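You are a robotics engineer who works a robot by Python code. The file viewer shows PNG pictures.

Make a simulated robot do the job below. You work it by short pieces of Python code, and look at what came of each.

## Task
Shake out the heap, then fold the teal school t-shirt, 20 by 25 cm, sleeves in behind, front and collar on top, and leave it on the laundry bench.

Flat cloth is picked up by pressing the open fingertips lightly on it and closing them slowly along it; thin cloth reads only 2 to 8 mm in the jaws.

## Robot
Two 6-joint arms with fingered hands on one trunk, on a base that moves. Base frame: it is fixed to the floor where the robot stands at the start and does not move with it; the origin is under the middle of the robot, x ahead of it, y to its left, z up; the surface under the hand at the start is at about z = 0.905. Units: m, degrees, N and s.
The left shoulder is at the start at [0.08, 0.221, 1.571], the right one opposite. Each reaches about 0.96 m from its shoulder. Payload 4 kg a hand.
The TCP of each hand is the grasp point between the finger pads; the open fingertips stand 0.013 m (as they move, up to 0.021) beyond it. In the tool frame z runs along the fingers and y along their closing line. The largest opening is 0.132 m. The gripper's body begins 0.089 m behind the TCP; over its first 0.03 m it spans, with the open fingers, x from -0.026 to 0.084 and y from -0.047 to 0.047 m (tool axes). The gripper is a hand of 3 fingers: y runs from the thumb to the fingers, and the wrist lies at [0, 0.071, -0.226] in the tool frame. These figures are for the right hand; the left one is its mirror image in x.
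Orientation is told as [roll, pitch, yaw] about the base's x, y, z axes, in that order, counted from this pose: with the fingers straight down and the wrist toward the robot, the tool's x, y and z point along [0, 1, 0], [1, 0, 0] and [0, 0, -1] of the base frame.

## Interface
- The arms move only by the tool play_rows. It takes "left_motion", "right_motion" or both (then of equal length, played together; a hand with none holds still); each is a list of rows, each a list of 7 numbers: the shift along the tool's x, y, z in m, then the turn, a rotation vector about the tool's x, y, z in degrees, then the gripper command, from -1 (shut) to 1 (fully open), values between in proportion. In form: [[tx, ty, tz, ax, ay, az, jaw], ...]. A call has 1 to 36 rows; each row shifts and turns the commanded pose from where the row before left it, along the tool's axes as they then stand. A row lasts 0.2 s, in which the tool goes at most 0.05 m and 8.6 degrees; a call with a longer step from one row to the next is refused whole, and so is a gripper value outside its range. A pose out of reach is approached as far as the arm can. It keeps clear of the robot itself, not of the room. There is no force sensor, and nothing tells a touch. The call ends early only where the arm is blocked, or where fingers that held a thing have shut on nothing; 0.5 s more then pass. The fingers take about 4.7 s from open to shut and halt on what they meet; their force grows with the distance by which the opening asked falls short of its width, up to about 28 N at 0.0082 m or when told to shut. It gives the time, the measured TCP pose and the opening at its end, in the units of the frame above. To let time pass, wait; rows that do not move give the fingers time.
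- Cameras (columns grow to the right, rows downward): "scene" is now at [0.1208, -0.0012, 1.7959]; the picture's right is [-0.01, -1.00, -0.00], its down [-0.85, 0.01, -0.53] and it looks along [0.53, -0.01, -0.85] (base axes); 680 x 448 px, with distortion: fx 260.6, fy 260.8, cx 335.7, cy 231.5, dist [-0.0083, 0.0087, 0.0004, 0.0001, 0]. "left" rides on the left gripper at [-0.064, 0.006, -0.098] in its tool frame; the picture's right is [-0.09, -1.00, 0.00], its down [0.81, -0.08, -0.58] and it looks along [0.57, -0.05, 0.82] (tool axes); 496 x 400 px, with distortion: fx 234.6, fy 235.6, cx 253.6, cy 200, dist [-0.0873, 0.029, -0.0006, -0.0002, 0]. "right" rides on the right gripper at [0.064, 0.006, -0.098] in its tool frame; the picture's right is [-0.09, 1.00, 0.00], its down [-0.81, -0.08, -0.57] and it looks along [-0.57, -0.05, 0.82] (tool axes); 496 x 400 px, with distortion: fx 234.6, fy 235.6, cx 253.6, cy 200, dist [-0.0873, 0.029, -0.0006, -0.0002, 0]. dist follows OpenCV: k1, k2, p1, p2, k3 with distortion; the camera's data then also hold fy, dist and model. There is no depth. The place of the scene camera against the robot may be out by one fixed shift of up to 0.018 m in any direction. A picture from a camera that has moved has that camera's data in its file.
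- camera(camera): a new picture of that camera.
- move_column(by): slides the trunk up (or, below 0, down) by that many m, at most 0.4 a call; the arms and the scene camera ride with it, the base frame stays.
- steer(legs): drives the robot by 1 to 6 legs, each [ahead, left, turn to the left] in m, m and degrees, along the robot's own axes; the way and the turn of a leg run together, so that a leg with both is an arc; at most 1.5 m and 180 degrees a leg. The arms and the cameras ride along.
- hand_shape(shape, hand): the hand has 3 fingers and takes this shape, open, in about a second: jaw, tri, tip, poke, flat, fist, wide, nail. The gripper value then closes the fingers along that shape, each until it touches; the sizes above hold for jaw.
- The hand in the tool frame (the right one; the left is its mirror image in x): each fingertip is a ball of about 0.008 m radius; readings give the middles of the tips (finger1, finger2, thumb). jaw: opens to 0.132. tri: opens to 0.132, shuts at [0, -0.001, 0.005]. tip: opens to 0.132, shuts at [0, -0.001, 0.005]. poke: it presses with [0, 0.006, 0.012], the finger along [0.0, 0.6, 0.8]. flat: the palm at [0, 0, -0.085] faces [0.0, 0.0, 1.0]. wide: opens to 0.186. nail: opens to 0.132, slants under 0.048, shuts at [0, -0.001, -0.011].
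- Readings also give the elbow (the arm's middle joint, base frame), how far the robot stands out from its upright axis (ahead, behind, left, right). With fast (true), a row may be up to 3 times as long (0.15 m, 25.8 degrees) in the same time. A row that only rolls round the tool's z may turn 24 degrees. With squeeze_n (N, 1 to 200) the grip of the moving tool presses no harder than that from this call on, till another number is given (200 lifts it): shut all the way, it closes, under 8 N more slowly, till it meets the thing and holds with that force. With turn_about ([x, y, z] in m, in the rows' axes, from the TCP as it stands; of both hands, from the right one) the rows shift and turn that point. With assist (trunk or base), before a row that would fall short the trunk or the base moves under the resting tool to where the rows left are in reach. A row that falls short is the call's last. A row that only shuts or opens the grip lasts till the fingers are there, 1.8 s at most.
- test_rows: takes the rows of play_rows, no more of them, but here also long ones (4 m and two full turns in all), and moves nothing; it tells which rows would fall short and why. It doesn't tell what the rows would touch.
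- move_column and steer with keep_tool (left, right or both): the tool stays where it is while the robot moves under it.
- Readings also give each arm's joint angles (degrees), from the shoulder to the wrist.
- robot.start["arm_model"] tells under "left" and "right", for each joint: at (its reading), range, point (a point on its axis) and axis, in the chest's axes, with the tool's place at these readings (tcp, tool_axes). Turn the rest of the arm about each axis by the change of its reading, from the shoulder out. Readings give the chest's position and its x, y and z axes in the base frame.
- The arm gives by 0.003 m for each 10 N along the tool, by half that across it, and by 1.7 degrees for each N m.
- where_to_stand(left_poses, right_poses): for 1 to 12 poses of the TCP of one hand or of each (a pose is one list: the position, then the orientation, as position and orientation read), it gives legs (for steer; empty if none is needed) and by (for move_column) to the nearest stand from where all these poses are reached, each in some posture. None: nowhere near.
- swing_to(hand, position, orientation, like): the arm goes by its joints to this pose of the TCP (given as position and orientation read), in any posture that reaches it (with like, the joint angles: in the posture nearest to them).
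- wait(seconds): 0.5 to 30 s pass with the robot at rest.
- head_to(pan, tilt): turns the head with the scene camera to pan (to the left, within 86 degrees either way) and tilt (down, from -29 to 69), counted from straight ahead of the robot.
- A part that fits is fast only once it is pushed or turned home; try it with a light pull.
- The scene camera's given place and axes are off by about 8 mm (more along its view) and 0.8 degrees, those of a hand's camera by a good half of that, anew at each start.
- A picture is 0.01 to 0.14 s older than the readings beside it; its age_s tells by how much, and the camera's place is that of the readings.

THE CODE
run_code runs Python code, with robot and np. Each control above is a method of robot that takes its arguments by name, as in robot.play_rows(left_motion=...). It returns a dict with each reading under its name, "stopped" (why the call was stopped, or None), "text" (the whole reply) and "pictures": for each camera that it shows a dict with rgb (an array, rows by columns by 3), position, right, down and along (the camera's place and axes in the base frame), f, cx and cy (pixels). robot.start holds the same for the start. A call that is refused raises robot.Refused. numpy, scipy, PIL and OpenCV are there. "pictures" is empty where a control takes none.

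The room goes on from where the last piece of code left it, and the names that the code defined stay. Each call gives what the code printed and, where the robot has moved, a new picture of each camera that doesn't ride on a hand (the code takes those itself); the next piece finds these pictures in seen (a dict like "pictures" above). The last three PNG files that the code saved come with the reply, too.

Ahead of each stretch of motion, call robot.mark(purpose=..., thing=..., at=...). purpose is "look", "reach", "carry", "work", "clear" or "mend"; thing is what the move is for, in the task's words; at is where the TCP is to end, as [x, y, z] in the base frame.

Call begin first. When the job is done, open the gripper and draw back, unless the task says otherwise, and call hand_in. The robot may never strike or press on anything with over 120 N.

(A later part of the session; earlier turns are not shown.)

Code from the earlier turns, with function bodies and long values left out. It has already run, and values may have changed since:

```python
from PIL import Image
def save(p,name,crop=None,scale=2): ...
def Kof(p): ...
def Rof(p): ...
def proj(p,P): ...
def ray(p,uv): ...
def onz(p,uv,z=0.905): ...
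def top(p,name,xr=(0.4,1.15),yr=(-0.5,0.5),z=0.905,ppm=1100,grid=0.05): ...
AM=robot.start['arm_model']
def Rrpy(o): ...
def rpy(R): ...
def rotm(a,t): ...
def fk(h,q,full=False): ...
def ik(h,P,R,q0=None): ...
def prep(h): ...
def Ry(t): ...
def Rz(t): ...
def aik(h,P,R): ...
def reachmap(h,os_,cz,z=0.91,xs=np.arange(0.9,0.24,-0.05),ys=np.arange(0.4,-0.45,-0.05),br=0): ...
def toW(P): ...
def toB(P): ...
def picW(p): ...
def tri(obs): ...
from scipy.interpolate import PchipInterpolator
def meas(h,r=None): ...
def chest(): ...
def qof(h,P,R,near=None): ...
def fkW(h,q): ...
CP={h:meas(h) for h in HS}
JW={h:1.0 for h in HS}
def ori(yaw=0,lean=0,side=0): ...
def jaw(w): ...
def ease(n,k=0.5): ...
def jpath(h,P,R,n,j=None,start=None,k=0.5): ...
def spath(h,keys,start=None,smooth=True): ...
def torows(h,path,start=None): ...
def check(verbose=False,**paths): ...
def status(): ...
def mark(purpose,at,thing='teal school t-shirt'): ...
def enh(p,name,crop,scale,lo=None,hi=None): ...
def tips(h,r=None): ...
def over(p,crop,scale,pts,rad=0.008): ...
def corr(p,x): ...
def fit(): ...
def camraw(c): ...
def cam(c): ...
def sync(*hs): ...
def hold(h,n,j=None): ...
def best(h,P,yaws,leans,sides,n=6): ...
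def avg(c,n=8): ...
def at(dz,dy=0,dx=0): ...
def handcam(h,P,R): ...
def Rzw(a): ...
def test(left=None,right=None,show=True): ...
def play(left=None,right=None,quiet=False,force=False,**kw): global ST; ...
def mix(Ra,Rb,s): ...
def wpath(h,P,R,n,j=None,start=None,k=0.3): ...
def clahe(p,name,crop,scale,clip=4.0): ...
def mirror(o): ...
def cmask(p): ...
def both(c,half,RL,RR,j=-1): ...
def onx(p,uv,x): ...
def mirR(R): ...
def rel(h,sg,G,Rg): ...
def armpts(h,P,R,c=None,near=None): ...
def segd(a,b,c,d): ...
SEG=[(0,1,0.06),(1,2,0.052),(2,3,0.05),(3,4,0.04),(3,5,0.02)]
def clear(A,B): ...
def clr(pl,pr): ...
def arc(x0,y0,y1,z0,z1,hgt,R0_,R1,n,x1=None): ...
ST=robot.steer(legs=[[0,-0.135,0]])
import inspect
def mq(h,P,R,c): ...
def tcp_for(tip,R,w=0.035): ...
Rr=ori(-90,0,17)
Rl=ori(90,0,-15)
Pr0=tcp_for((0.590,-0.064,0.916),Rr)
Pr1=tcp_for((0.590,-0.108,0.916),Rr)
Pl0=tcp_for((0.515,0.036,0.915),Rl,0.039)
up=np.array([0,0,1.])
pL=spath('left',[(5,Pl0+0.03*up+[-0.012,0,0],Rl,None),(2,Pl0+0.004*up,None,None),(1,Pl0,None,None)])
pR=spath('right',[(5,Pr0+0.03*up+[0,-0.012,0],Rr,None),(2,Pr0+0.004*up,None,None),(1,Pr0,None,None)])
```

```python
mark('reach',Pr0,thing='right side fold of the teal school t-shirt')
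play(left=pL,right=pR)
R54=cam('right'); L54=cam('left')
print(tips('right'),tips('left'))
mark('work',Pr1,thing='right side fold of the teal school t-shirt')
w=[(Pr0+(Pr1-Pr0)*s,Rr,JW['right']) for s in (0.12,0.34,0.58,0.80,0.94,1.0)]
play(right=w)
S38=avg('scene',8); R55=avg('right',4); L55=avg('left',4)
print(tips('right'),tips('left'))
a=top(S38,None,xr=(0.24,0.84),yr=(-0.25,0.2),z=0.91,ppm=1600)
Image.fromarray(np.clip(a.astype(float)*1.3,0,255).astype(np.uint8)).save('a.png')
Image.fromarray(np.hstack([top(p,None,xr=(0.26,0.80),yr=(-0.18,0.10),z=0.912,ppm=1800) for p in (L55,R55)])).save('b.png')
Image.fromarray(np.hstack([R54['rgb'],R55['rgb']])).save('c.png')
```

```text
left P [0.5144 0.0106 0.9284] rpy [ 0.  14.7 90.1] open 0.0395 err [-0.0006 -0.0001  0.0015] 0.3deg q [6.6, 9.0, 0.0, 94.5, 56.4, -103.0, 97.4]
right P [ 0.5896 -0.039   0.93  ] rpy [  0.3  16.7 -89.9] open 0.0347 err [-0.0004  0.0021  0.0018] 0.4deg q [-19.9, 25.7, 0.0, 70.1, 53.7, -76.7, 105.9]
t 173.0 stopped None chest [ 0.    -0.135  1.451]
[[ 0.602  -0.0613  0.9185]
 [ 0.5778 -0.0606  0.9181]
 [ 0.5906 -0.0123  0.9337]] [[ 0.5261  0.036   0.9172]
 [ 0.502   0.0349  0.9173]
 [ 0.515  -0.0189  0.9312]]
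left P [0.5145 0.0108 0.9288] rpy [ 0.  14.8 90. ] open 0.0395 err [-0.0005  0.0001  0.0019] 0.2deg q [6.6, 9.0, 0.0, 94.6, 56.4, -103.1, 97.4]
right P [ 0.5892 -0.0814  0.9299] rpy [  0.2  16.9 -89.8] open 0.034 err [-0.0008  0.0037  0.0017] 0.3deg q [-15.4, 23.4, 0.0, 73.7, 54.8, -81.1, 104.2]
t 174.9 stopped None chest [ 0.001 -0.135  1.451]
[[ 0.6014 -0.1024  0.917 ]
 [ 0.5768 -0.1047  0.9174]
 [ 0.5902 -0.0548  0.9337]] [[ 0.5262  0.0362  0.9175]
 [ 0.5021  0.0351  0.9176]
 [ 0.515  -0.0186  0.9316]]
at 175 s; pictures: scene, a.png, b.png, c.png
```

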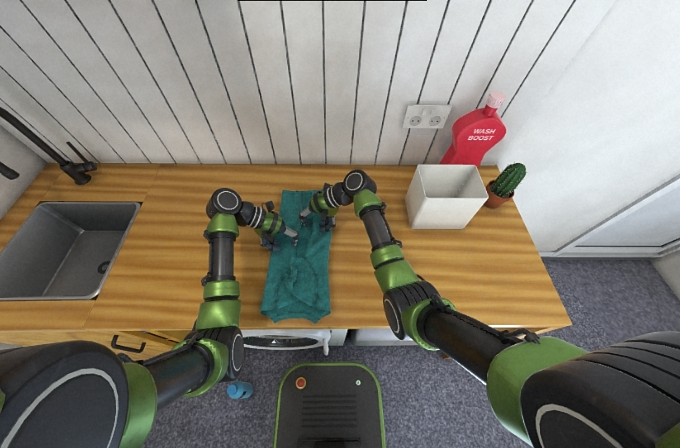

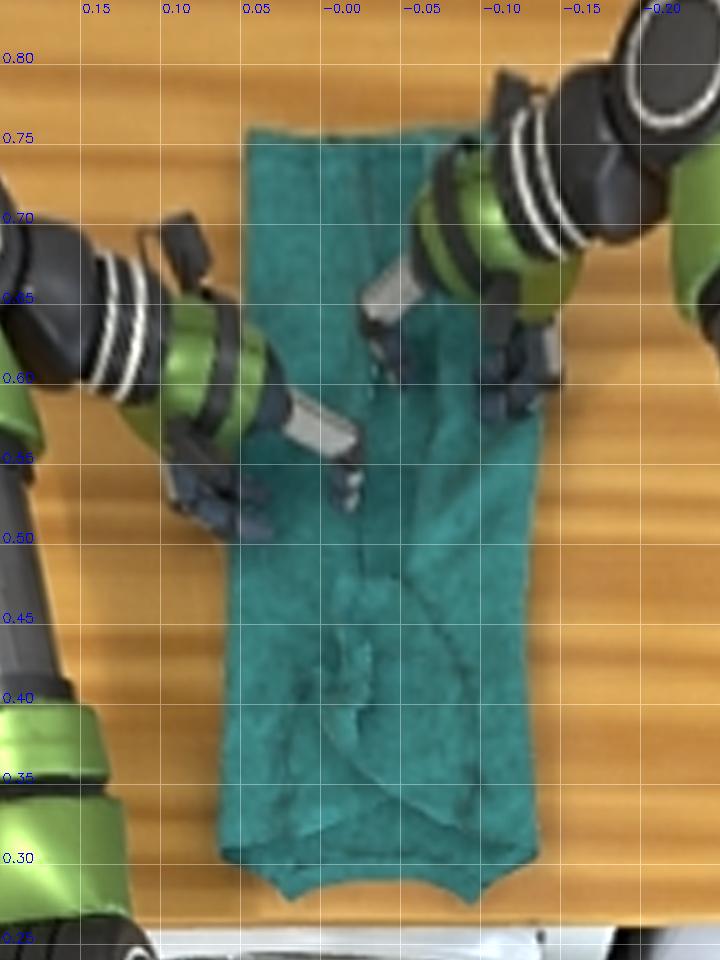

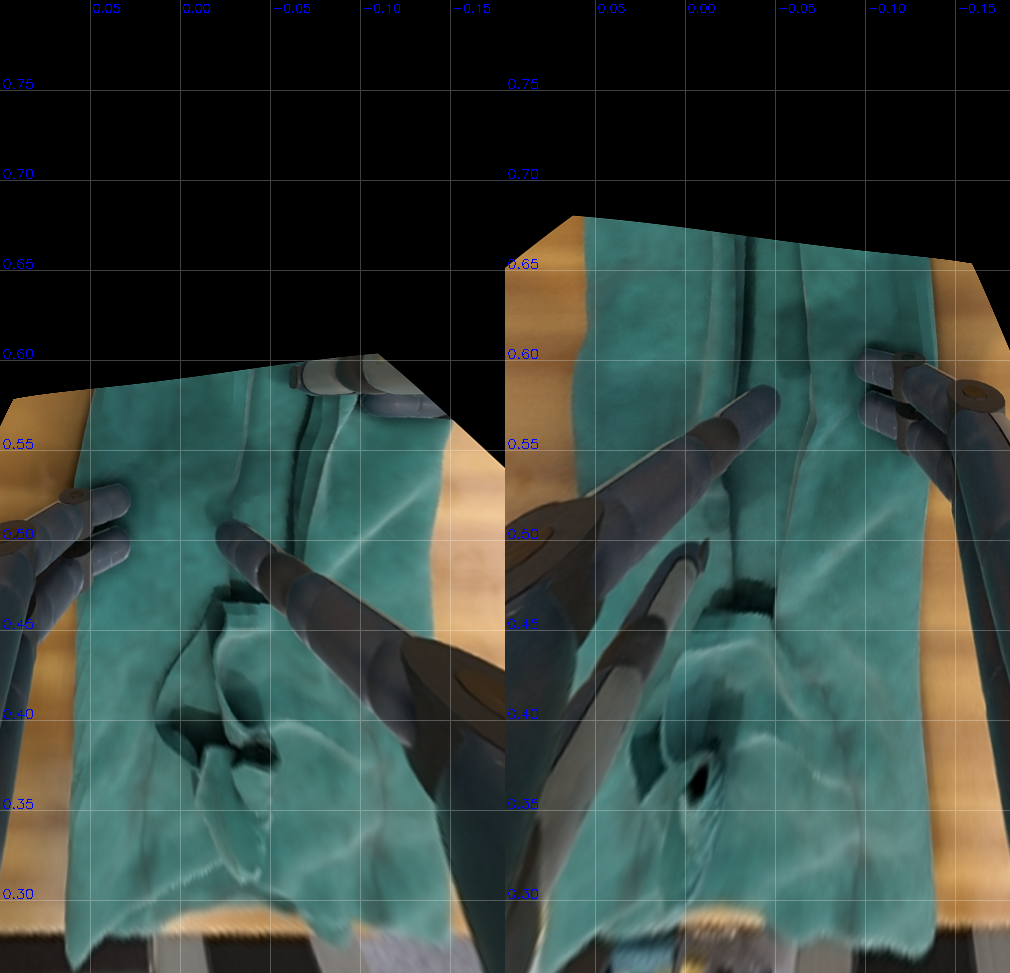

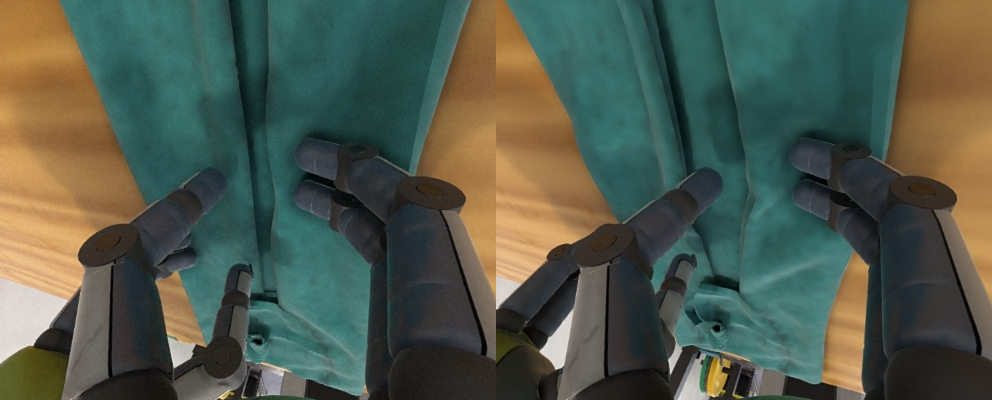

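```python
np.set_printoptions(linewidth=170,suppress=True,precision=3)
for yawL in (150,156,160,164):
  for sd in (0,-5):
    print('left yaw',yawL,'side',sd)
    for x,z,ln in ((0.30,0.965,4),(0.30,0.918,4),(0.33,0.98,0),(0.40,1.0,0),(0.5,0.99,-5),(0.65,0.97,-5),(0.755,0.935,0),(0.755,0.935,-8),(0.78,0.93,0)):
        q,m=qof('left',np.array([x,0.04,z]),ori(yawL,ln,sd)); print('   ',x,z,ln,None if q is None else np.round(q),int(m),end='')
        print()
for yawR in (-170,-175,-180,-188):
    print('right yaw',yawR)
    for x,z,ln in ((0.30,0.965,4),(0.30,0.918,4),(0.33,0.98,0),(0.40,1.0,0),(0.5,0.99,-5),(0.65,0.97,-5),(0.755,0.935,5),(0.755,0.935,0),(0.78,0.93,8)):
        q,m=qof('right',np.array([x,-0.116,z]),ori(yawR,ln,0)); print('   ',x,z,ln,None if q is None else np.round(q),int(m))
```

```text
left yaw 150 side 0
    0.3 0.965 4 [ -4. -36.   0. 142.  18. -66. 152.] 4
    0.3 0.918 4 [ -4. -37.   0. 135.  19. -58. 149.] 12
    0.33 0.98 0 [ -3. -26.   0. 141.  17. -78. 155.] 6
    0.4 1.0 0 [ -2. -13.   0. 135.  17. -85. 157.] 12
    0.5 0.99 -5 [ -2.   5.   0. 115.  18. -88. 157.] 14
    0.65 0.97 -5 [ -1.  26.   0.  82.  19. -77. 153.] 19
    0.755 0.935 0 [ -1.  41.   0.  49.  22. -56. 144.] 27
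    0.755 0.935 -8 [ -1.  51.   0.  32.  22. -56. 144.] 18
    0.78 0.93 0 [ -1.  49.   0.  33.  25. -49. 140.] 20
left yaw 150 side -5
    0.3 0.965 4 [  3. -36.   0. 142.  27. -68. 146.] 5
    0.3 0.918 4 [  3. -37.   0. 134.  29. -60. 142.] 12
    0.33 0.98 0 [  2. -27.   0. 140.  25. -78. 152.] 6
    0.4 1.0 0 [  2. -13.   0. 134.  24. -85. 155.] 12
    0.5 0.99 -5 [  1.   5.   0. 115.  24. -88. 157.] 15
    0.65 0.97 -5 [  1.  26.   0.  82.  24. -77. 152.] 19
    0.755 0.935 0 [  1.  42.   0.  48.  28. -56. 142.] 30
    0.755 0.935 -8 [  1.  52.   0.  30.  29. -56. 141.] 17
    0.78 0.93 0 [  1.  50.   0.  32.  32. -49. 137.] 18
left yaw 156 side 0
    0.3 0.965 4 [ -7. -37.   0. 143.  12. -64. 161.] 4
    0.3 0.918 4 [ -7. -37.   0. 135.  13. -55. 159.] 11
    0.33 0.98 0 [ -5. -27.   0. 141.  12. -76. 162.] 5
    0.4 1.0 0 [ -4. -13.   0. 135.  13. -83. 163.] 9
    0.5 0.99 -5 [ -3.   4.   0. 116.  14. -87. 163.] 9
    0.65 0.97 -5 [ -2.  25.   0.  83.  15. -76. 159.] 12
    0.755 0.935 0 [ -2.  41.   0.  50.  18. -54. 152.] 19
    0.755 0.935 -8 [ -2.  50.   0.  34.  18. -55. 152.] 19
    0.78 0.93 0 [ -2.  48.   0.  36.  20. -47. 149.] 22
left yaw 156 side -5
    0.3 0.965 4 [  1. -37.   0. 142.  22. -64. 155.] 4
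    0.3 0.918 4 [  1. -38.   0. 135.  23. -57. 151.] 12
    0.33 0.98 0 [  1. -27.   0. 141.  20. -76. 159.] 6
    0.4 1.0 0 [  0. -14.   0. 135.  20. -83. 162.] 10
    0.5 0.99 -5 [  0.   4.   0. 116.  20. -86. 162.] 9
    0.65 0.97 -5 [  0.  25.   0.  83.  20. -75. 158.] 13
    0.755 0.935 0 [  0.  41.   0.  50.  24. -54. 150.] 22
    0.755 0.935 -8 [  0.  50.   0.  33.  24. -55. 149.] 20
    0.78 0.93 0 [  0.  48.   0.  35.  27. -48. 146.] 21
left yaw 160 side 0
    0.3 0.965 4 [ -9. -37.   0. 143.   8. -62. 167.] 4
    0.3 0.918 4 [ -9. -38.   0. 135.   8. -54. 166.] 6
    0.33 0.98 0 [ -7. -27.   0. 141.   9. -75. 167.] 4
    0.4 1.0 0 [ -5. -14.   0. 135.  10. -83. 167.] 4
    0.5 0.99 -5 [ -3.   4.   0. 116.  11. -86. 167.] 5
    0.65 0.97 -5 [ -2.  25.   0.  84.  12. -75. 163.] 8
    0.755 0.935 0 [ -2.  40.   0.  51.  14. -53. 157.] 14
    0.755 0.935 -8 [ -2.  49.   0.  36.  14. -55. 158.] 14
    0.78 0.93 0 [ -2.  48.   0.  37.  16. -47. 155.] 17
left yaw 160 side -5
    0.3 0.965 4 [ -1. -37.   0. 142.  18. -63. 161.] 4
    0.3 0.918 4 [ -1. -38.   0. 135.  19. -55. 157.] 12
    0.33 0.98 0 [ -1. -28.   0. 141.  17. -75. 164.] 5
    0.4 1.0 0 [ -1. -14.   0. 135.  16. -82. 166.] 6
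    0.5 0.99 -5 [ -0.   4.   0. 116.  17. -86. 166.] 5
    0.65 0.97 -5 [ -0.  25.   0.  83.  17. -74. 163.] 9
    0.755 0.935 0 [ -0.  40.   0.  51.  21. -53. 155.] 16
    0.755 0.935 -8 [ -0.  49.   0.  35.  21. -55. 155.] 17
    0.78 0.93 0 [ -0.  48.   0.  36.  23. -47. 152.] 20
left yaw 164 side 0
    0.3 0.965 4 [-11. -37.   0. 143.   3. -62. 174.] -1
    0.3 0.918 4 [-11. -38.   0. 135.   4. -53. 173.] -1
    0.33 0.98 0 [ -8. -27.   0. 141.   5. -74. 173.] 0
    0.4 1.0 0 [ -6. -14.   0. 135.   7. -82. 171.] 0
    0.5 0.99 -5 [ -4.   4.   0. 116.   8. -86. 170.] 1
    0.65 0.97 -5 [ -3.  25.   0.  84.   9. -74. 168.] 4
    0.755 0.935 0 [ -3.  40.   0.  52.  11. -53. 163.] 9
    0.755 0.935 -8 [ -2.  49.   0.  37.  11. -54. 163.] 8
    0.78 0.93 0 [ -2.  47.   0.  38.  12. -46. 161.] 11
left yaw 164 side -5
    0.3 0.965 4 [ -3. -38.   0. 143.  13. -61. 167.] 4
    0.3 0.918 4 [ -3. -38.   0. 135.  15. -53. 165.] 7
    0.33 0.98 0 [ -2. -28.   0. 141.  13. -74. 169.] 3
    0.4 1.0 0 [ -2. -14.   0. 135.  13. -81. 170.] 1
    0.5 0.99 -5 [ -1.   4.   0. 116.  14. -85. 170.] 1
    0.65 0.97 -5 [ -1.  25.   0.  84.  15. -74. 167.] 4
    0.755 0.935 0 [ -1.  40.   0.  51.  17. -53. 161.] 11
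    0.755 0.935 -8 [ -1.  49.   0.  36.  18. -54. 160.] 11
    0.78 0.93 0 [ -1.  47.   0.  37.  19. -46. 158.] 14
right yaw -170
    0.3 0.965 4 [ -58.  -15.    0.  129.  -32.  -83. -137.] 17
    0.3 0.918 4 [ -58.  -17.    0.  123.  -33.  -76. -132.] 24
    0.33 0.98 0 [ -51.  -10.    0.  128.  -25.  -86. -145.] 18
    0.4 1.0 0 [ -41.   -1.    0.  123.  -20.  -86. -154.] 18
    0.5 0.99 -5 [ -31.   12.    0.  105.  -11.  -84. -161.] 11
    0.65 0.97 -5 [ -23.   32.    0.   72.   -7.  -69. -166.] 6
    0.755 0.935 5 [ -21.   46.    0.   40.  -13.  -42. -163.] 8
    0.755 0.935 0 [ -20.   52.    0.   29.  -10.  -42. -164.] 7
    0.78 0.93 8 [ -20.   52.    0.   26.  -17.  -32. -159.] 12
right yaw -175
    0.3 0.965 4 [ -59.  -14.    0.  129.  -35.  -86. -132.] 18
    0.3 0.918 4 [ -59.  -16.    0.  122.  -35.  -79. -128.] 24
    0.33 0.98 0 [ -51.   -9.    0.  128.  -28.  -88. -140.] 19
    0.4 1.0 0 [ -42.   -1.    0.  123.  -23.  -88. -149.] 23
    0.5 0.99 -5 [ -32.   13.    0.  105.  -15.  -86. -156.] 15
    0.65 0.97 -5 [ -24.   32.    0.   72.  -11.  -70. -160.] 11
    0.755 0.935 5 [ -21.   46.    0.   39.  -18.  -43. -155.] 16
    0.755 0.935 0 [ -21.   53.    0.   28.  -15.  -42. -156.] 14
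    0.78 0.93 8 [ -21.   53.    0.   25.  -24.  -32. -149.] 11
right yaw -180
    0.3 0.965 4 [ -60.  -14.    0.  128.  -37.  -89. -128.] 18
    0.3 0.918 4 [ -60.  -15.    0.  121.  -38.  -82. -123.] 25
    0.33 0.98 0 [ -52.   -8.    0.  127.  -31.  -91. -136.] 20
    0.4 1.0 0 [ -43.    0.    0.  122.  -26.  -90. -144.] 24
    0.5 0.99 -5 [ -32.   13.    0.  104.  -18.  -87. -151.] 20
    0.65 0.97 -5 [ -24.   33.    0.   71.  -15.  -71. -155.] 17
    0.755 0.935 5 [ -22.   47.    0.   38.  -23.  -44. -147.] 24
    0.755 0.935 0 [ -21.   54.    0.   25.  -20.  -43. -148.] 12
    0.78 0.93 8 [ -22.   54.    0.   22.  -30.  -33. -139.] 8
right yaw -188
    0.3 0.965 4 [ -61.  -12.    0.  127.  -40.  -93. -122.] 20
    0.3 0.918 4 [ -61.  -14.    0.  120.  -40.  -87. -116.] 26
    0.33 0.98 0 [ -53.   -7.    0.  126.  -35.  -95. -129.] 19
    0.4 1.0 0 [ -44.    1.    0.  121.  -31.  -94. -138.] 21
    0.5 0.99 -5 [ -33.   14.    0.  103.  -23.  -90. -144.] 25
    0.65 0.97 -5 [ -25.   34.    0.   69.  -20.  -74. -146.] 25
    0.755 0.935 5 [ -23.   48.    0.   35.  -30.  -46. -135.] 21
    0.755 0.935 0 [ -22.   58.    0.   17.  -29.  -43. -134.] 4
    0.78 0.93 8 None -99
at 175 s; pictures: none, as the robot has not moved
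```

```python
RgL=ori(158,4,0); RgR=ori(-174,4,0)
GL=np.array([0.302,0.040,0.9185]); GR=np.array([0.302,-0.116,0.9185])
HL=GL+[0.004,0,0.04]; HR=GR+[0.004,0,0.04]
# right: lift, then joint-space turn of the wrist the long way round
def qpath(h,qs,T,n):
    f=PchipInterpolator(T,np.array(qs)); return [fkW(h,f(t)) for t in np.arange(1,n+1)]
q0,_=qof('right',*CP['right'],np.array(ST['right_joint angles']))
q1,_=qof('right',CP['right'][0]+[0,-0.004,0.035],CP['right'][1],q0)
qe,_=qof('right',HR,RgR)
print(q0,q1,qe)
N=35
pR=[(CP['right'][0]+[0,-0.001,0.012],CP['right'][1],JW['right']),(CP['right'][0]+[0,-0.004,0.035],CP['right'][1],JW['right'])]
pR+=jpath('right',HR,RgR,34,j=jaw(0.036),start=pR[-1],k=0.08)
pL=spath('left',[(2,CP['left'][0]+[0,0.002,0.035],None,None)])
pL+=spath('left',[(12,(0.44,0.08,1.0),ori(112,2,-10),None),(14,HL+[0.02,0.03,0.012],ori(148,4,-3),jaw(0.036)),(8,HL,RgL,None)],start=pL[-1])
check(right=pR,verbose=True); check(left=pL); clr(pL,pR)
```

```text
[-14.787  24.175   0.     71.769  55.403 -80.84  103.093] [-14.371  24.275   0.     77.451  54.886 -84.484 107.639] [ -57.776  -14.419    0.     127.554  -33.763  -83.578 -133.534]
[ 0.59  -0.086  0.94 ] [  0.  17. -90.] [-15.  24.   0.  74.  55. -82. 105.] 32
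[ 0.59  -0.089  0.963] [  0.  17. -90.] [-14.  24.   0.  77.  55. -84. 108.] 30
[ 0.595 -0.068  0.971] [  4.  21. -90.] [-16.  23.   0.  79.  58. -80. 106.] 35
[ 0.6   -0.047  0.981] [  7.  25. -90.] [-17.  22.   0.  80.  60. -75. 104.] 39
[ 0.603 -0.029  0.993] [ 11.  29. -90.] [-18.  21.   0.  82.  63. -70. 102.] 44
[ 0.607 -0.012  1.005] [ 14.  32. -90.] [-19.  20.   0.  83.  65. -66. 101.] 49
[0.609 0.003 1.019] [ 17.  36. -90.] [-20.  19.   0.  85.  68. -61.  99.] 54
[0.611 0.016 1.032] [ 20.  40. -91.] [-22.  18.   0.  86.  71. -56.  97.] 58
[0.612 0.027 1.047] [ 23.  44. -92.] [-23.  16.   0.  88.  73. -51.  95.] 59
[0.613 0.035 1.061] [ 25.  47. -93.] [-24.  15.   0.  89.  76. -46.  93.] 57
[0.613 0.041 1.074] [ 27.  51. -94.] [-26.  14.   0.  91.  79. -41.  91.] 56
[0.613 0.045 1.087] [ 28.  54. -96.] [-27.  13.   0.  92.  82. -36.  89.] 54
[0.612 0.047 1.098] [ 28.  57. -99.] [-28.  12.   0.  94.  85. -31.  87.] 53
[0.61  0.046 1.108] [  28.   60. -102.] [-29.  11.   0.  95.  87. -26.  85.] 51
[0.609 0.044 1.116] [  26.   63. -107.] [-31.   9.   0.  97.  90. -21.  83.] 50
[0.606 0.041 1.122] [  23.   65. -113.] [-32.   8.   0.  98.  94. -16.  81.] 48
[0.603 0.036 1.126] [  19.   66. -121.] [-33.   7.   0. 100.  97. -11.  78.] 47
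[0.599 0.029 1.127] [  13.   67. -129.] [-35.   6.   0. 101. 102.  -6.  74.] 45
[0.595 0.023 1.127] [   7.   67. -138.] [-36.   5.   0. 103. 140.  -0.  37.] 23
[0.589 0.015 1.124] [   0.   67. -147.] [-37.   4.   0. 104.  98.   5.  81.] 42
[0.582 0.007 1.119] [  -5.   65. -155.] [-39.   2.   0. 106. 103.  10.  76.] 41
[ 0.574 -0.001  1.111] [  -9.   63. -162.] [-40.   1.   0. 107. 107.  15.  73.] 39
[ 0.565 -0.009  1.102] [ -12.   60. -167.] [-41.  -0.   0. 109. 110.  20.  71.] 38
[ 0.554 -0.017  1.092] [ -14.   57. -171.] [-43.  -1.   0. 110. 113.  25.  69.] 36
[ 0.542 -0.025  1.08 ] [ -15.   53. -174.] [-44.  -2.   0. 112. 116.  30.  67.] 35
[ 0.527 -0.033  1.067] [ -15.   50. -176.] [-45.  -4.   0. 113. 119.  35.  65.] 33
[ 0.511 -0.04   1.054] [ -14.   45. -177.] [-47.  -5.   0. 115. 122.  40.  63.] 32
[ 0.494 -0.048  1.04 ] [ -13.   41. -178.] [-48.  -6.   0. 116. 125.  45.  61.] 30
[ 0.474 -0.055  1.027] [ -12.   37. -178.] [-49.  -7.   0. 118. 127.  50.  59.] 29
[ 0.454 -0.063  1.013] [ -10.   32. -178.] [-51.  -8.   0. 119. 130.  55.  57.] 27
[ 0.431 -0.071  1.001] [  -9.   28. -178.] [-52.  -9.   0. 121. 133.  60.  55.] 26
[ 0.408 -0.079  0.99 ] [  -7.   23. -178.] [-53. -10.   0. 122. 135.  65.  54.] 24
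[ 0.383 -0.087  0.979] [  -5.   19. -177.] [-54. -11.   0. 123. 138.  69.  52.] 23
[ 0.358 -0.096  0.971] [  -3.   14. -176.] [-56. -12.   0. 125. 141.  74.  50.] 22
[ 0.332 -0.106  0.964] [  -1.    9. -175.] [-57. -14.   0. 126. 143.  79.  48.] 20
[ 0.306 -0.116  0.958] [   0.    4. -174.] [-58. -14.   0. 128. 146.  84.  46.] 17
right n 36 step 0.029 turn 5.6 dq 43 zmin 0.940 margins [32, 30, 35, 39, 44, 49, 54, 58, 59, 57, 56, 54, 53, 51, 50, 48, 47, 45, 23, 42, 41, 39, 38, 36, 35, 33, 32, 30, 29, 27, 26, 24, 23, 22, 20, 17] q end [-58. -14.   0. 128. 146.  84.  46.]
left n 36 step 0.018 turn 2.6 dq 4 zmin 0.944 margins [10, 9, 8, 8, 8, 8, 7, 7, 7, 7, 8, 8, 8, 9, 11, 12, 14, 15, 16, 15, 13, 12, 10, 9, 8, 8, 7, 6, 6, 6, 5, 5, 5, 5, 5, 5] q end [ -8. -36.   0. 141.  10. -62. 164.]
clear [0.043, 0.046, 0.043, 0.043, 0.045, 0.05, 0.055, 0.055, 0.054, 0.055, 0.058, 0.063, 0.069, 0.073, 0.074, 0.076, 0.079, 0.083, 0.085, 0.087, 0.088, 0.088, 0.088, 0.087, 0.086, 0.085, 0.083, 0.081, 0.078, 0.075, 0.071, 0.067, 0.063, 0.059, 0.057, 0.056]
at 175 s; pictures: none, as the robot has not moved
```

```python
def qpath(h,keys,n,j0,j1,Pend,Rend,k=0.08):
    T=np.array([a for a,_ in keys]); f=PchipInterpolator(T,np.array([q for _,q in keys]))
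    out=[]; e1=np.array(Pend)-fkW(h,keys[-1][1])[0]
    for s in ease(n,k):
        p,r=fkW(h,f(min(s,1))); out.append((p+e1*s,r,j0+(j1-j0)*s))
    out[-1]=(np.array(Pend,float),Rend,j1); return out
pR0=[(CP['right'][0]+[0,-0.001,0.012],CP['right'][1],JW['right']),(CP['right'][0]+[0,-0.004,0.035],CP['right'][1],JW['right'])]
pR=pR0+qpath('right',[(0,q1),(1,qe)],34,JW['right'],jaw(0.036),HR,RgR)
check(right=pR,verbose=True); clr(pL,pR)
t=test(left=pL,right=pR)
```

```text
[ 0.59  -0.086  0.94 ] [  0.  17. -90.] [-15.  24.   0.  74.  55. -82. 105.] 32
[ 0.59  -0.089  0.963] [  0.  17. -90.] [-14.  24.   0.  77.  55. -84. 108.] 30
[ 0.594 -0.087  0.958] [  7.  15. -84.] [-16.  23.   0.  79.  53. -84. 101.] 30
[ 0.597 -0.084  0.954] [ 13.  11. -78.] [-17.  22.   0.  80.  50. -84.  94.] 30
[ 0.6   -0.081  0.951] [ 18.   8. -72.] [-18.  21.   0.  82.  48. -84.  87.] 30
[ 0.602 -0.077  0.95 ] [ 24.   3. -66.] [-19.  20.   0.  83.  45. -84.  81.] 30
[ 0.604 -0.072  0.951] [ 28.  -2. -61.] [-20.  19.   0.  85.  43. -84.  74.] 30
[ 0.604 -0.066  0.952] [ 32.  -7. -56.] [-22.  18.   0.  86.  40. -84.  67.] 30
[ 0.604 -0.059  0.955] [ 36. -12. -51.] [-23.  17.   0.  87.  37. -84.  60.] 30
[ 0.601 -0.051  0.959] [ 39. -18. -45.] [-24.  15.   0.  89.  35. -84.  53.] 30
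[ 0.598 -0.042  0.963] [ 41. -24. -40.] [-26.  14.   0.  90.  32. -84.  45.] 30
[ 0.592 -0.032  0.968] [ 43. -30. -34.] [-27.  13.   0.  92.  29. -84.  38.] 30
[ 0.584 -0.023  0.973] [ 43. -36. -28.] [-28.  12.   0.  93.  27. -84.  31.] 30
[ 0.575 -0.013  0.977] [ 43. -43. -21.] [-29.  11.   0.  95.  24. -84.  24.] 30
[ 0.564 -0.003  0.981] [ 41. -48. -13.] [-31.  10.   0.  96.  21. -84.  16.] 30
[0.551 0.007 0.985] [ 38. -54.  -4.] [-32.   8.   0.  98.  19. -84.   9.] 30
[0.537 0.016 0.987] [ 32. -59.   8.] [-33.   7.   0. 100.  16. -84.   2.] 30
[0.521 0.024 0.989] [ 23. -63.  23.] [-35.   6.   0. 101.  13. -84.  -6.] 30
[0.504 0.03  0.989] [ 11. -65.  41.] [-36.   5.   0. 103.  10. -84. -13.] 30
[0.486 0.035 0.989] [ -3. -65.  61.] [-37.   4.   0. 104.   8. -84. -20.] 31
[0.468 0.039 0.987] [-15. -63.  79.] [-39.   2.   0. 106.   5. -84. -28.] 31
[0.449 0.04  0.985] [-24. -60.  94.] [-40.   1.   0. 107.   2. -84. -35.] 31
[0.431 0.04  0.981] [-30. -55. 106.] [-41.   0.   0. 109.  -1. -84. -42.] 31
[0.413 0.037 0.977] [-34. -50. 116.] [-43.  -1.   0. 110.  -3. -84. -50.] 31
[0.396 0.033 0.972] [-35. -44. 124.] [-44.  -2.   0. 112.  -6. -84. -57.] 31
[0.38  0.026 0.968] [-35. -38. 132.] [-45.  -3.   0. 113.  -9. -84. -64.] 31
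[0.365 0.017 0.963] [-35. -33. 138.] [-47.  -5.   0. 115. -11. -84. -71.] 31
[0.352 0.007 0.958] [-33. -27. 144.] [-48.  -6.   0. 116. -14. -84. -78.] 30
[ 0.34  -0.005  0.954] [-30. -22. 149.] [-49.  -7.   0. 118. -17. -84. -86.] 29
[ 0.33  -0.019  0.951] [-27. -17. 154.] [-51.  -8.   0. 119. -19. -84. -93.] 27
[ 0.322 -0.034  0.949] [-24. -12. 160.] [ -52.   -9.    0.  121.  -22.  -83. -100.] 26
[ 0.316 -0.049  0.948] [-20.  -8. 165.] [ -53.  -10.    0.  122.  -24.  -83. -106.] 24
[ 0.311 -0.066  0.948] [-15.  -4. 170.] [ -54.  -11.    0.  123.  -27.  -83. -113.] 23
[ 0.308 -0.082  0.95 ] [-10.  -1. 175.] [ -56.  -12.    0.  125.  -29.  -83. -120.] 22
[ 0.306 -0.099  0.953] [  -5.    2. -179.] [ -57.  -14.    0.  126.  -32.  -83. -127.] 20
[ 0.306 -0.116  0.958] [   0.    4. -174.] [ -58.  -14.    0.  128.  -34.  -84. -134.] 19
right n 36 step 0.023 turn 9.2 dq 7 zmin 0.940 margins [32, 30, 30, 30, 30, 30, 30, 30, 30, 30, 30, 30, 30, 30, 30, 30, 30, 30, 30, 31, 31, 31, 31, 31, 31, 31, 31, 30, 29, 27, 26, 24, 23, 22, 20, 19] q end [ -58.  -14.    0.  128.  -34.  -84. -134.]
clear [0.043, 0.046, 0.057, 0.068, 0.076, 0.082, 0.086, 0.085, 0.084, 0.083, 0.081, 0.071, 0.059, 0.048, 0.038, 0.03, 0.025, 0.024, 0.025, 0.027, 0.018, 0.009, 0.0, -0.007, -0.013, -0.016, -0.015, -0.011, -0.003, 0.007, 0.018, 0.029, 0.041, 0.053, 0.056, 0.056]
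every row is in reach
left fingertips at the last pose, as now bent (base frame): [[0.548, -0.01, 0.952], [0.535, -0.029, 0.952], [0.587, -0.052, 0.957]]
right fingertips at the last pose, as now bent (base frame): [[0.505, -0.194, 0.95], [0.505, -0.17, 0.951], [0.556, -0.188, 0.955]]
at 175 s; pictures: scene
```

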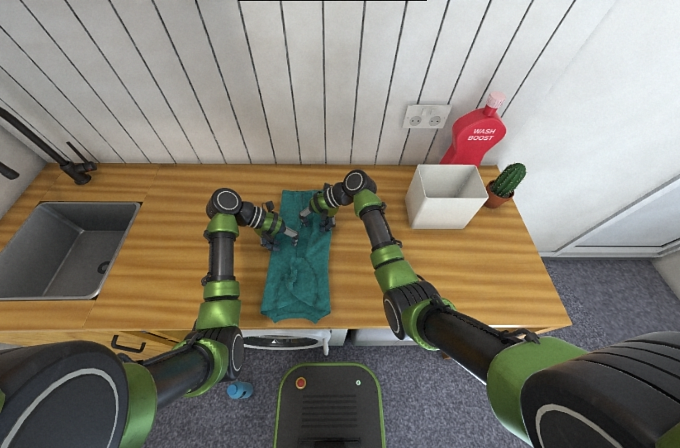

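```python
n=27
base=qpath('right',[(0,q1),(1,qe)],n,JW['right'],jaw(0.036),HR,RgR,k=0.12)
ss=ease(n,0.12); A0=pR0[-1][0]
pR=pR0+[(A0+(HR-A0)*s+np.sin(np.pi*s)*np.array([0,0.02,0.045]),r,j) for s,(p,r,j) in zip(ss,base)]
pL=spath('left',[(2,CP['left'][0]+[0,0.002,0.035],None,None)])
pL+=spath('left',[(9,(0.44,0.055,0.995),ori(112,2,-10),None),(11,HL+[0.02,0.012,0.012],ori(148,4,-3),jaw(0.036)),(7,HL,RgL,None)],start=pL[-1])
check(right=pR,verbose=True); check(left=pL); clr(pL,pR)
low=[min((p+r@np.array([x,y,z]))[2] for x,y,z in [(0.084,0.047,-0.089),(0.084,-0.047,-0.089),(-0.026,0.047,-0.089),(-0.026,-0.047,-0.089),(0.02,0.065,-0.04),(-0.02,0.065,-0.04),(0,-0.07,-0.04),(0.02,0.034,0.013),(-0.02,0.034,0.013),(0,-0.034,0.013)]) for p,r,j in pR]
print(np.round(low,3))
print([np.round(armpts('right',p,r)[0][2],2).tolist() for p,r,j in pR[::3]])
t=robot.test_rows(left_motion=torows('left',pL),right_motion=torows('right',pR)); print(t['text'])
```

```text
[ 0.59  -0.086  0.94 ] [  0.  17. -90.] [-15.  24.   0.  74.  55. -82. 105.] 32
[ 0.59  -0.089  0.963] [  0.  17. -90.] [-14.  24.   0.  77.  55. -84. 108.] 30
[ 0.581 -0.088  0.968] [  8.  14. -83.] [-16.  21.   0.  84.  52. -86. 102.] 29
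[ 0.571 -0.087  0.972] [ 15.  10. -75.] [-18.  18.   0.  90.  49. -87.  96.] 27
[ 0.561 -0.086  0.977] [ 22.   5. -68.] [-20.  15.   0.  95.  45. -89.  88.] 26
[ 0.551 -0.084  0.981] [ 28.  -1. -62.] [-21.  12.   0. 100.  42. -90.  80.] 25
[ 0.541 -0.083  0.986] [ 33.  -8. -55.] [-23.   9.   0. 104.  39. -91.  72.] 24
[ 0.53  -0.082  0.99 ] [ 37. -15. -48.] [-24.   6.   0. 108.  36. -91.  62.] 23
[ 0.52  -0.082  0.994] [ 40. -22. -42.] [-25.   3.   0. 111.  33. -92.  52.] 23
[ 0.509 -0.081  0.997] [ 42. -30. -35.] [-26.  -0.   0. 113.  30. -92.  42.] 23
[ 0.498 -0.081  1.   ] [ 43. -38. -27.] [-26.  -3.   0. 116.  27. -92.  31.] 23
[ 0.487 -0.081  1.002] [ 42. -46. -17.] [-26.  -5.   0. 117.  24. -91.  19.] 23
[ 0.476 -0.081  1.004] [ 39. -53.  -6.] [-26.  -7.   0. 119.  21. -91.   8.] 23
[ 0.465 -0.081  1.005] [ 31. -59.   9.] [-26.  -9.   0. 120.  18. -91.  -4.] 24
[ 0.454 -0.082  1.006] [ 19. -64.  30.] [-25. -10.   0. 121.  16. -90. -16.] 24
[ 0.442 -0.083  1.006] [  2. -65.  54.] [-25. -11.   0. 122.  13. -90. -28.] 24
[ 0.431 -0.084  1.005] [-14. -63.  78.] [-24. -12.   0. 123.  11. -89. -40.] 23
[ 0.42  -0.086  1.003] [-26. -59.  97.] [-24. -12.   0. 124.   8. -89. -51.] 23
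[ 0.409 -0.088  1.001] [-32. -52. 112.] [-25. -12.   0. 125.   5. -88. -62.] 22
[ 0.398 -0.09   0.998] [-35. -45. 123.] [-26. -12.   0. 126.   3. -87. -72.] 21
[ 0.387 -0.093  0.995] [-35. -38. 132.] [-27. -12.   0. 126.  -1. -87. -82.] 20
[ 0.376 -0.095  0.991] [-34. -31. 140.] [-30. -12.   0. 127.  -4. -86. -90.] 19
[ 0.366 -0.098  0.987] [-32. -24. 147.] [-32. -12.   0. 128.  -7. -85. -99.] 18
[ 0.355 -0.101  0.983] [-28. -18. 153.] [ -36.  -13.    0.  129.  -11.  -85. -106.] 18
[ 0.345 -0.104  0.978] [-24. -12. 160.] [ -39.  -13.    0.  129.  -16.  -84. -113.] 17
[ 0.335 -0.107  0.973] [-18.  -6. 166.] [ -44.  -13.    0.  129.  -20.  -84. -119.] 17
[ 0.325 -0.11   0.968] [-13.  -2. 173.] [ -48.  -14.    0.  129.  -25.  -83. -124.] 17
[ 0.315 -0.113  0.963] [ -6.   2. 180.] [ -53.  -14.    0.  129.  -29.  -83. -129.] 18
[ 0.306 -0.116  0.958] [   0.    4. -174.] [ -58.  -14.    0.  128.  -34.  -84. -134.] 19
right n 29 step 0.023 turn 11.8 dq 12 zmin 0.940 margins [32, 30, 29, 27, 26, 25, 24, 23, 23, 23, 23, 23, 23, 24, 24, 24, 23, 23, 22, 21, 20, 19, 18, 18, 17, 17, 17, 18, 19] q end [ -58.  -14.    0.  128.  -34.  -84. -134.]
left n 29 step 0.018 turn 3.3 dq 4 zmin 0.944 margins [10, 9, 9, 9, 9, 9, 10, 10, 11, 11, 12, 14, 16, 18, 16, 14, 12, 10, 9, 8, 7, 6, 6, 6, 5, 5, 5, 5, 5] q end [ -8. -36.   0. 141.  10. -62. 164.]
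clear [0.043, 0.046, 0.05, 0.054, 0.057, 0.061, 0.063, 0.066, 0.067, 0.068, 0.068, 0.067, 0.068, 0.068, 0.07, 0.071, 0.073, 0.074, 0.076, 0.076, 0.077, 0.077, 0.077, 0.076, 0.076, 0.076, 0.076, 0.07, 0.056]
[0.918 0.941 0.944 0.949 0.955 0.961 0.969 0.971 0.972 0.972 0.972 0.971 0.967 0.963 0.96  0.959 0.96  0.962 0.966 0.967 0.966 0.965 0.963 0.961 0.959 0.957 0.952 0.947
 0.943]
[[0.59, -0.22, 1.14], [0.54, -0.21, 1.17], [0.47, -0.19, 1.18], [0.4, -0.19, 1.18], [0.36, -0.21, 1.17], [0.35, -0.23, 1.16], [0.34, -0.23, 1.17], [0.32, -0.22, 1.19], [0.29, -0.18, 1.19], [0.24, -0.14, 1.19]]
every row is in reach
left fingertips at the last pose, as now bent (base frame): [[0.548, -0.01, 0.952], [0.535, -0.029, 0.951], [0.587, -0.052, 0.956]]
right fingertips at the last pose, as now bent (base frame): [[0.504, -0.194, 0.95], [0.505, -0.17, 0.951], [0.556, -0.188, 0.955]]
at 175 s; pictures: scene
```

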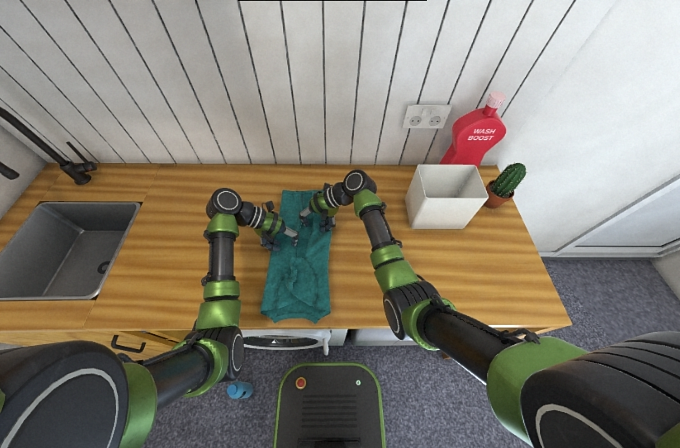

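```python
mark('reach',GR,thing='shoulders of the teal school t-shirt')
play(left=pL,right=pR,fast=True)
S39=avg('scene',8); R56=avg('right',4); L56=avg('left',4)
print(tips('right'),tips('left'))
a=top(S39,None,xr=(0.24,0.84),yr=(-0.25,0.2),z=0.91,ppm=1600)
Image.fromarray(np.clip(a.astype(float)*1.3,0,255).astype(np.uint8)).save('a.png')
Image.fromarray(np.vstack([top(p,None,xr=(0.24,0.42),yr=(-0.18,0.10),z=0.909,ppm=3200,grid=0.02) for p in (L56,R56)])).save('b.png')
Image.fromarray(np.hstack([L56['rgb'],R56['rgb']])).save('c.png')
```

```text
left P [0.305 0.04  0.959] rpy [ -1.6   4.  157.8] open 0.038 err [-0.001 -0.     0.   ] 0.3deg q [-7.8, -36.9, 0.0, 141.7, 9.9, -61.9, 163.7]
right P [ 0.304 -0.114  0.959] rpy [   0.4    4.1 -174. ] open 0.0354 err [-0.002  0.002  0.   ] 0.1deg q [-59.2, -14.5, 0.0, 127.8, -34.3, -84.6, -132.5]
t 181.4 stopped None chest [-0.001 -0.135  1.451]
[[ 0.28  -0.128  0.952]
 [ 0.277 -0.105  0.951]
 [ 0.331 -0.113  0.956]] [[0.284 0.061 0.953]
 [0.276 0.038 0.952]
 [0.33  0.029 0.958]]
at 181 s; pictures: scene, a.png, b.png, c.png
```

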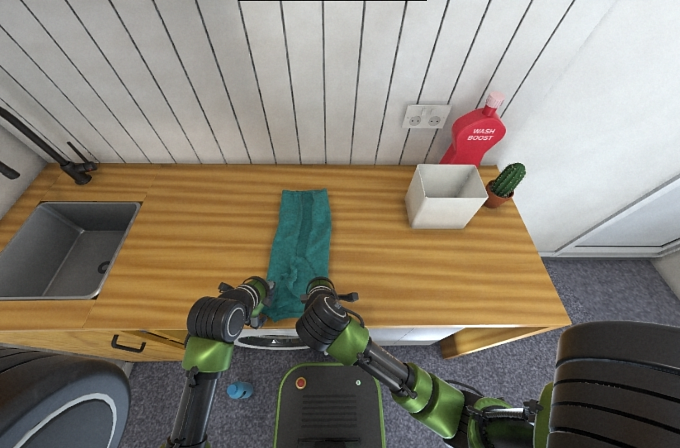

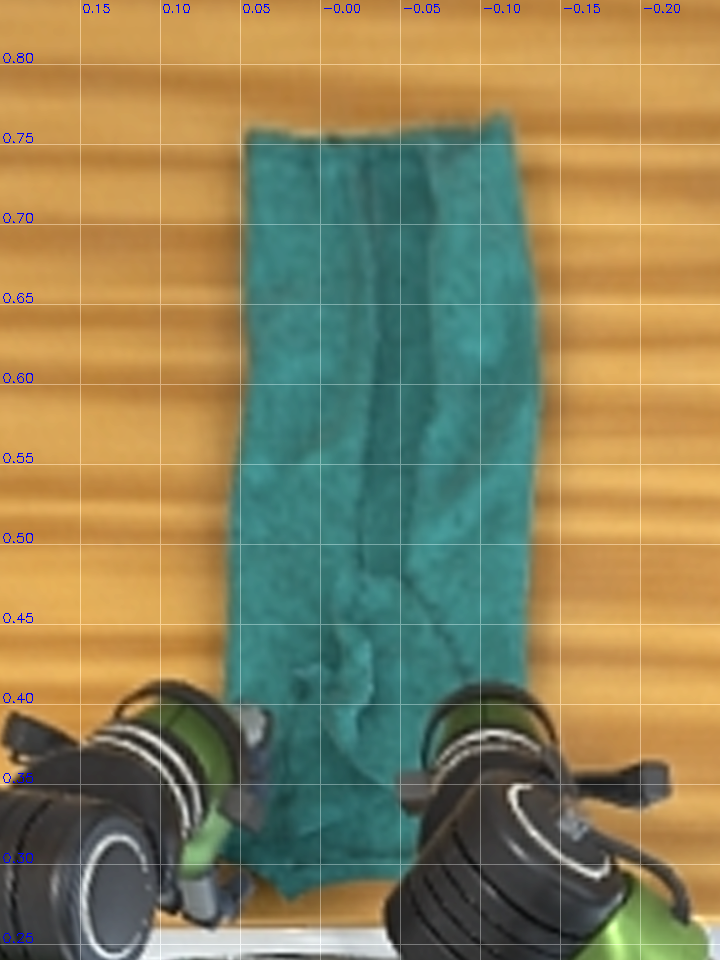

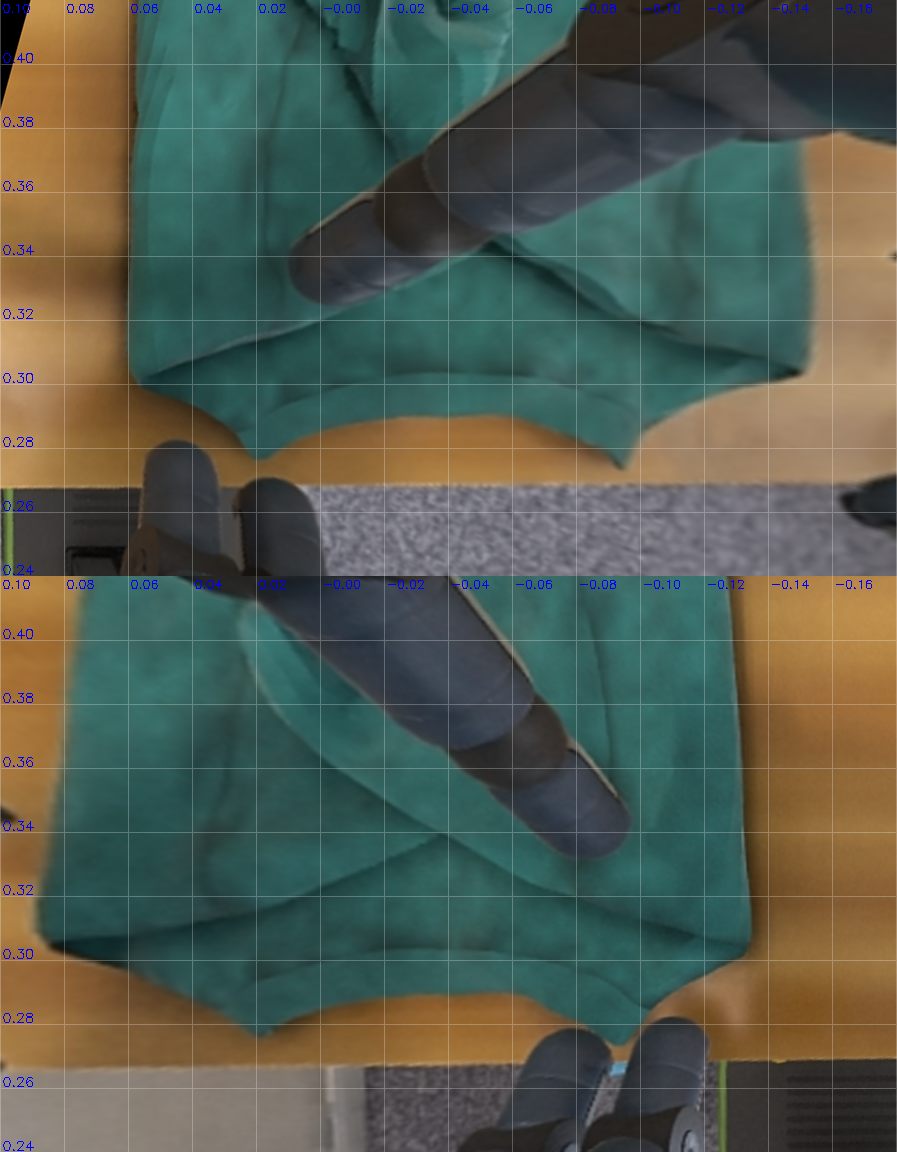

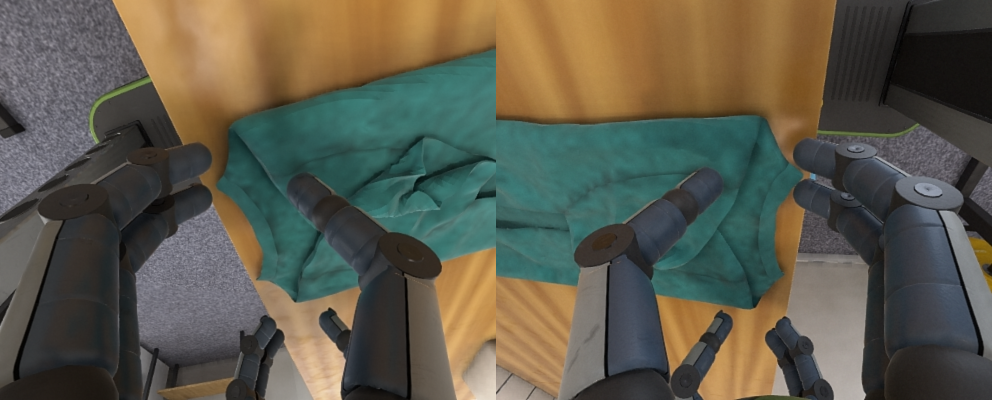

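```python
GL=np.array([0.3045,0.042,0.9185]); GR=np.array([0.305,-0.1195,0.9185])
def pinch(h,G,R,shift=0.011):
    d=-R[:,1].copy(); d[2]=0; d/=np.linalg.norm(d)
    dn=spath(h,[(3,G+[0,0,0.004],R,None),(1,G,None,None)])
    j0=JW[h]
    cl=[(G+d*shift*s+np.array([0,0,0.0005*s]),R,j0+(-1-j0)*s) for s in np.linspace(0,1,7)[1:]]
    return dn,cl+[cl[-1]]
dL,cL=pinch('left',GL,RgL); dR,cR=pinch('right',GR,RgR)
check(left=dL+cL,right=dR+cR)
mark('reach',cR[-1][0],thing='shoulders of the teal school t-shirt')
play(left=dL+cL,right=dR+cR)
print(ST['left_fingertips'],ST['right_fingertips']); print(tips('left'),tips('right'))
R57=avg('right',4); L57=avg('left',4)
enh(L57,'b.png',(100,60,420,330),3); enh(R57,'c.png',(80,60,400,330),3)
```

```text
left n 11 step 0.016 turn 0.0 dq 3 zmin 0.918 margins [8, 10, 10, 10, 10, 10, 9, 9, 9, 9, 9] q end [ -8. -35.   0. 134.  11. -57. 163.]
right n 11 step 0.016 turn 0.0 dq 4 zmin 0.919 margins [21, 23, 24, 24, 24, 25, 25, 25, 25, 25, 25] q end [ -56.  -15.    0.  121.  -33.  -77. -131.]
left P [0.313 0.038 0.92 ] rpy [ -1.7   4.  157.7] open 0.0089 err [-0.001  0.     0.001] 0.4deg q [-8.0, -35.9, 0.0, 134.8, 10.4, -55.9, 162.7]
right P [ 0.314 -0.117  0.919] rpy [   0.4    4.1 -174. ] open 0.0108 err [-0.002  0.002  0.   ] 0.1deg q [-57.2, -15.4, 0.0, 121.8, -34.0, -77.8, -130.2]
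t 184.4 stopped None chest [-0.002 -0.135  1.451]
[[-0.0122, 0.007, 0.0035], [0.0118, 0.0062, 0.0018], [0.0002, -0.0033, -0.0016]] [[0.012, 0.0074, 0.0031], [-0.0117, 0.008, 0.0035], [-0.0003, -0.0038, -0.001]]
[[0.312 0.052 0.916]
 [0.303 0.029 0.917]
 [0.316 0.036 0.922]] [[ 0.308 -0.129  0.916]
 [ 0.305 -0.106  0.915]
 [ 0.318 -0.116  0.921]]
at 184 s; pictures: scene, b.png, c.png
```

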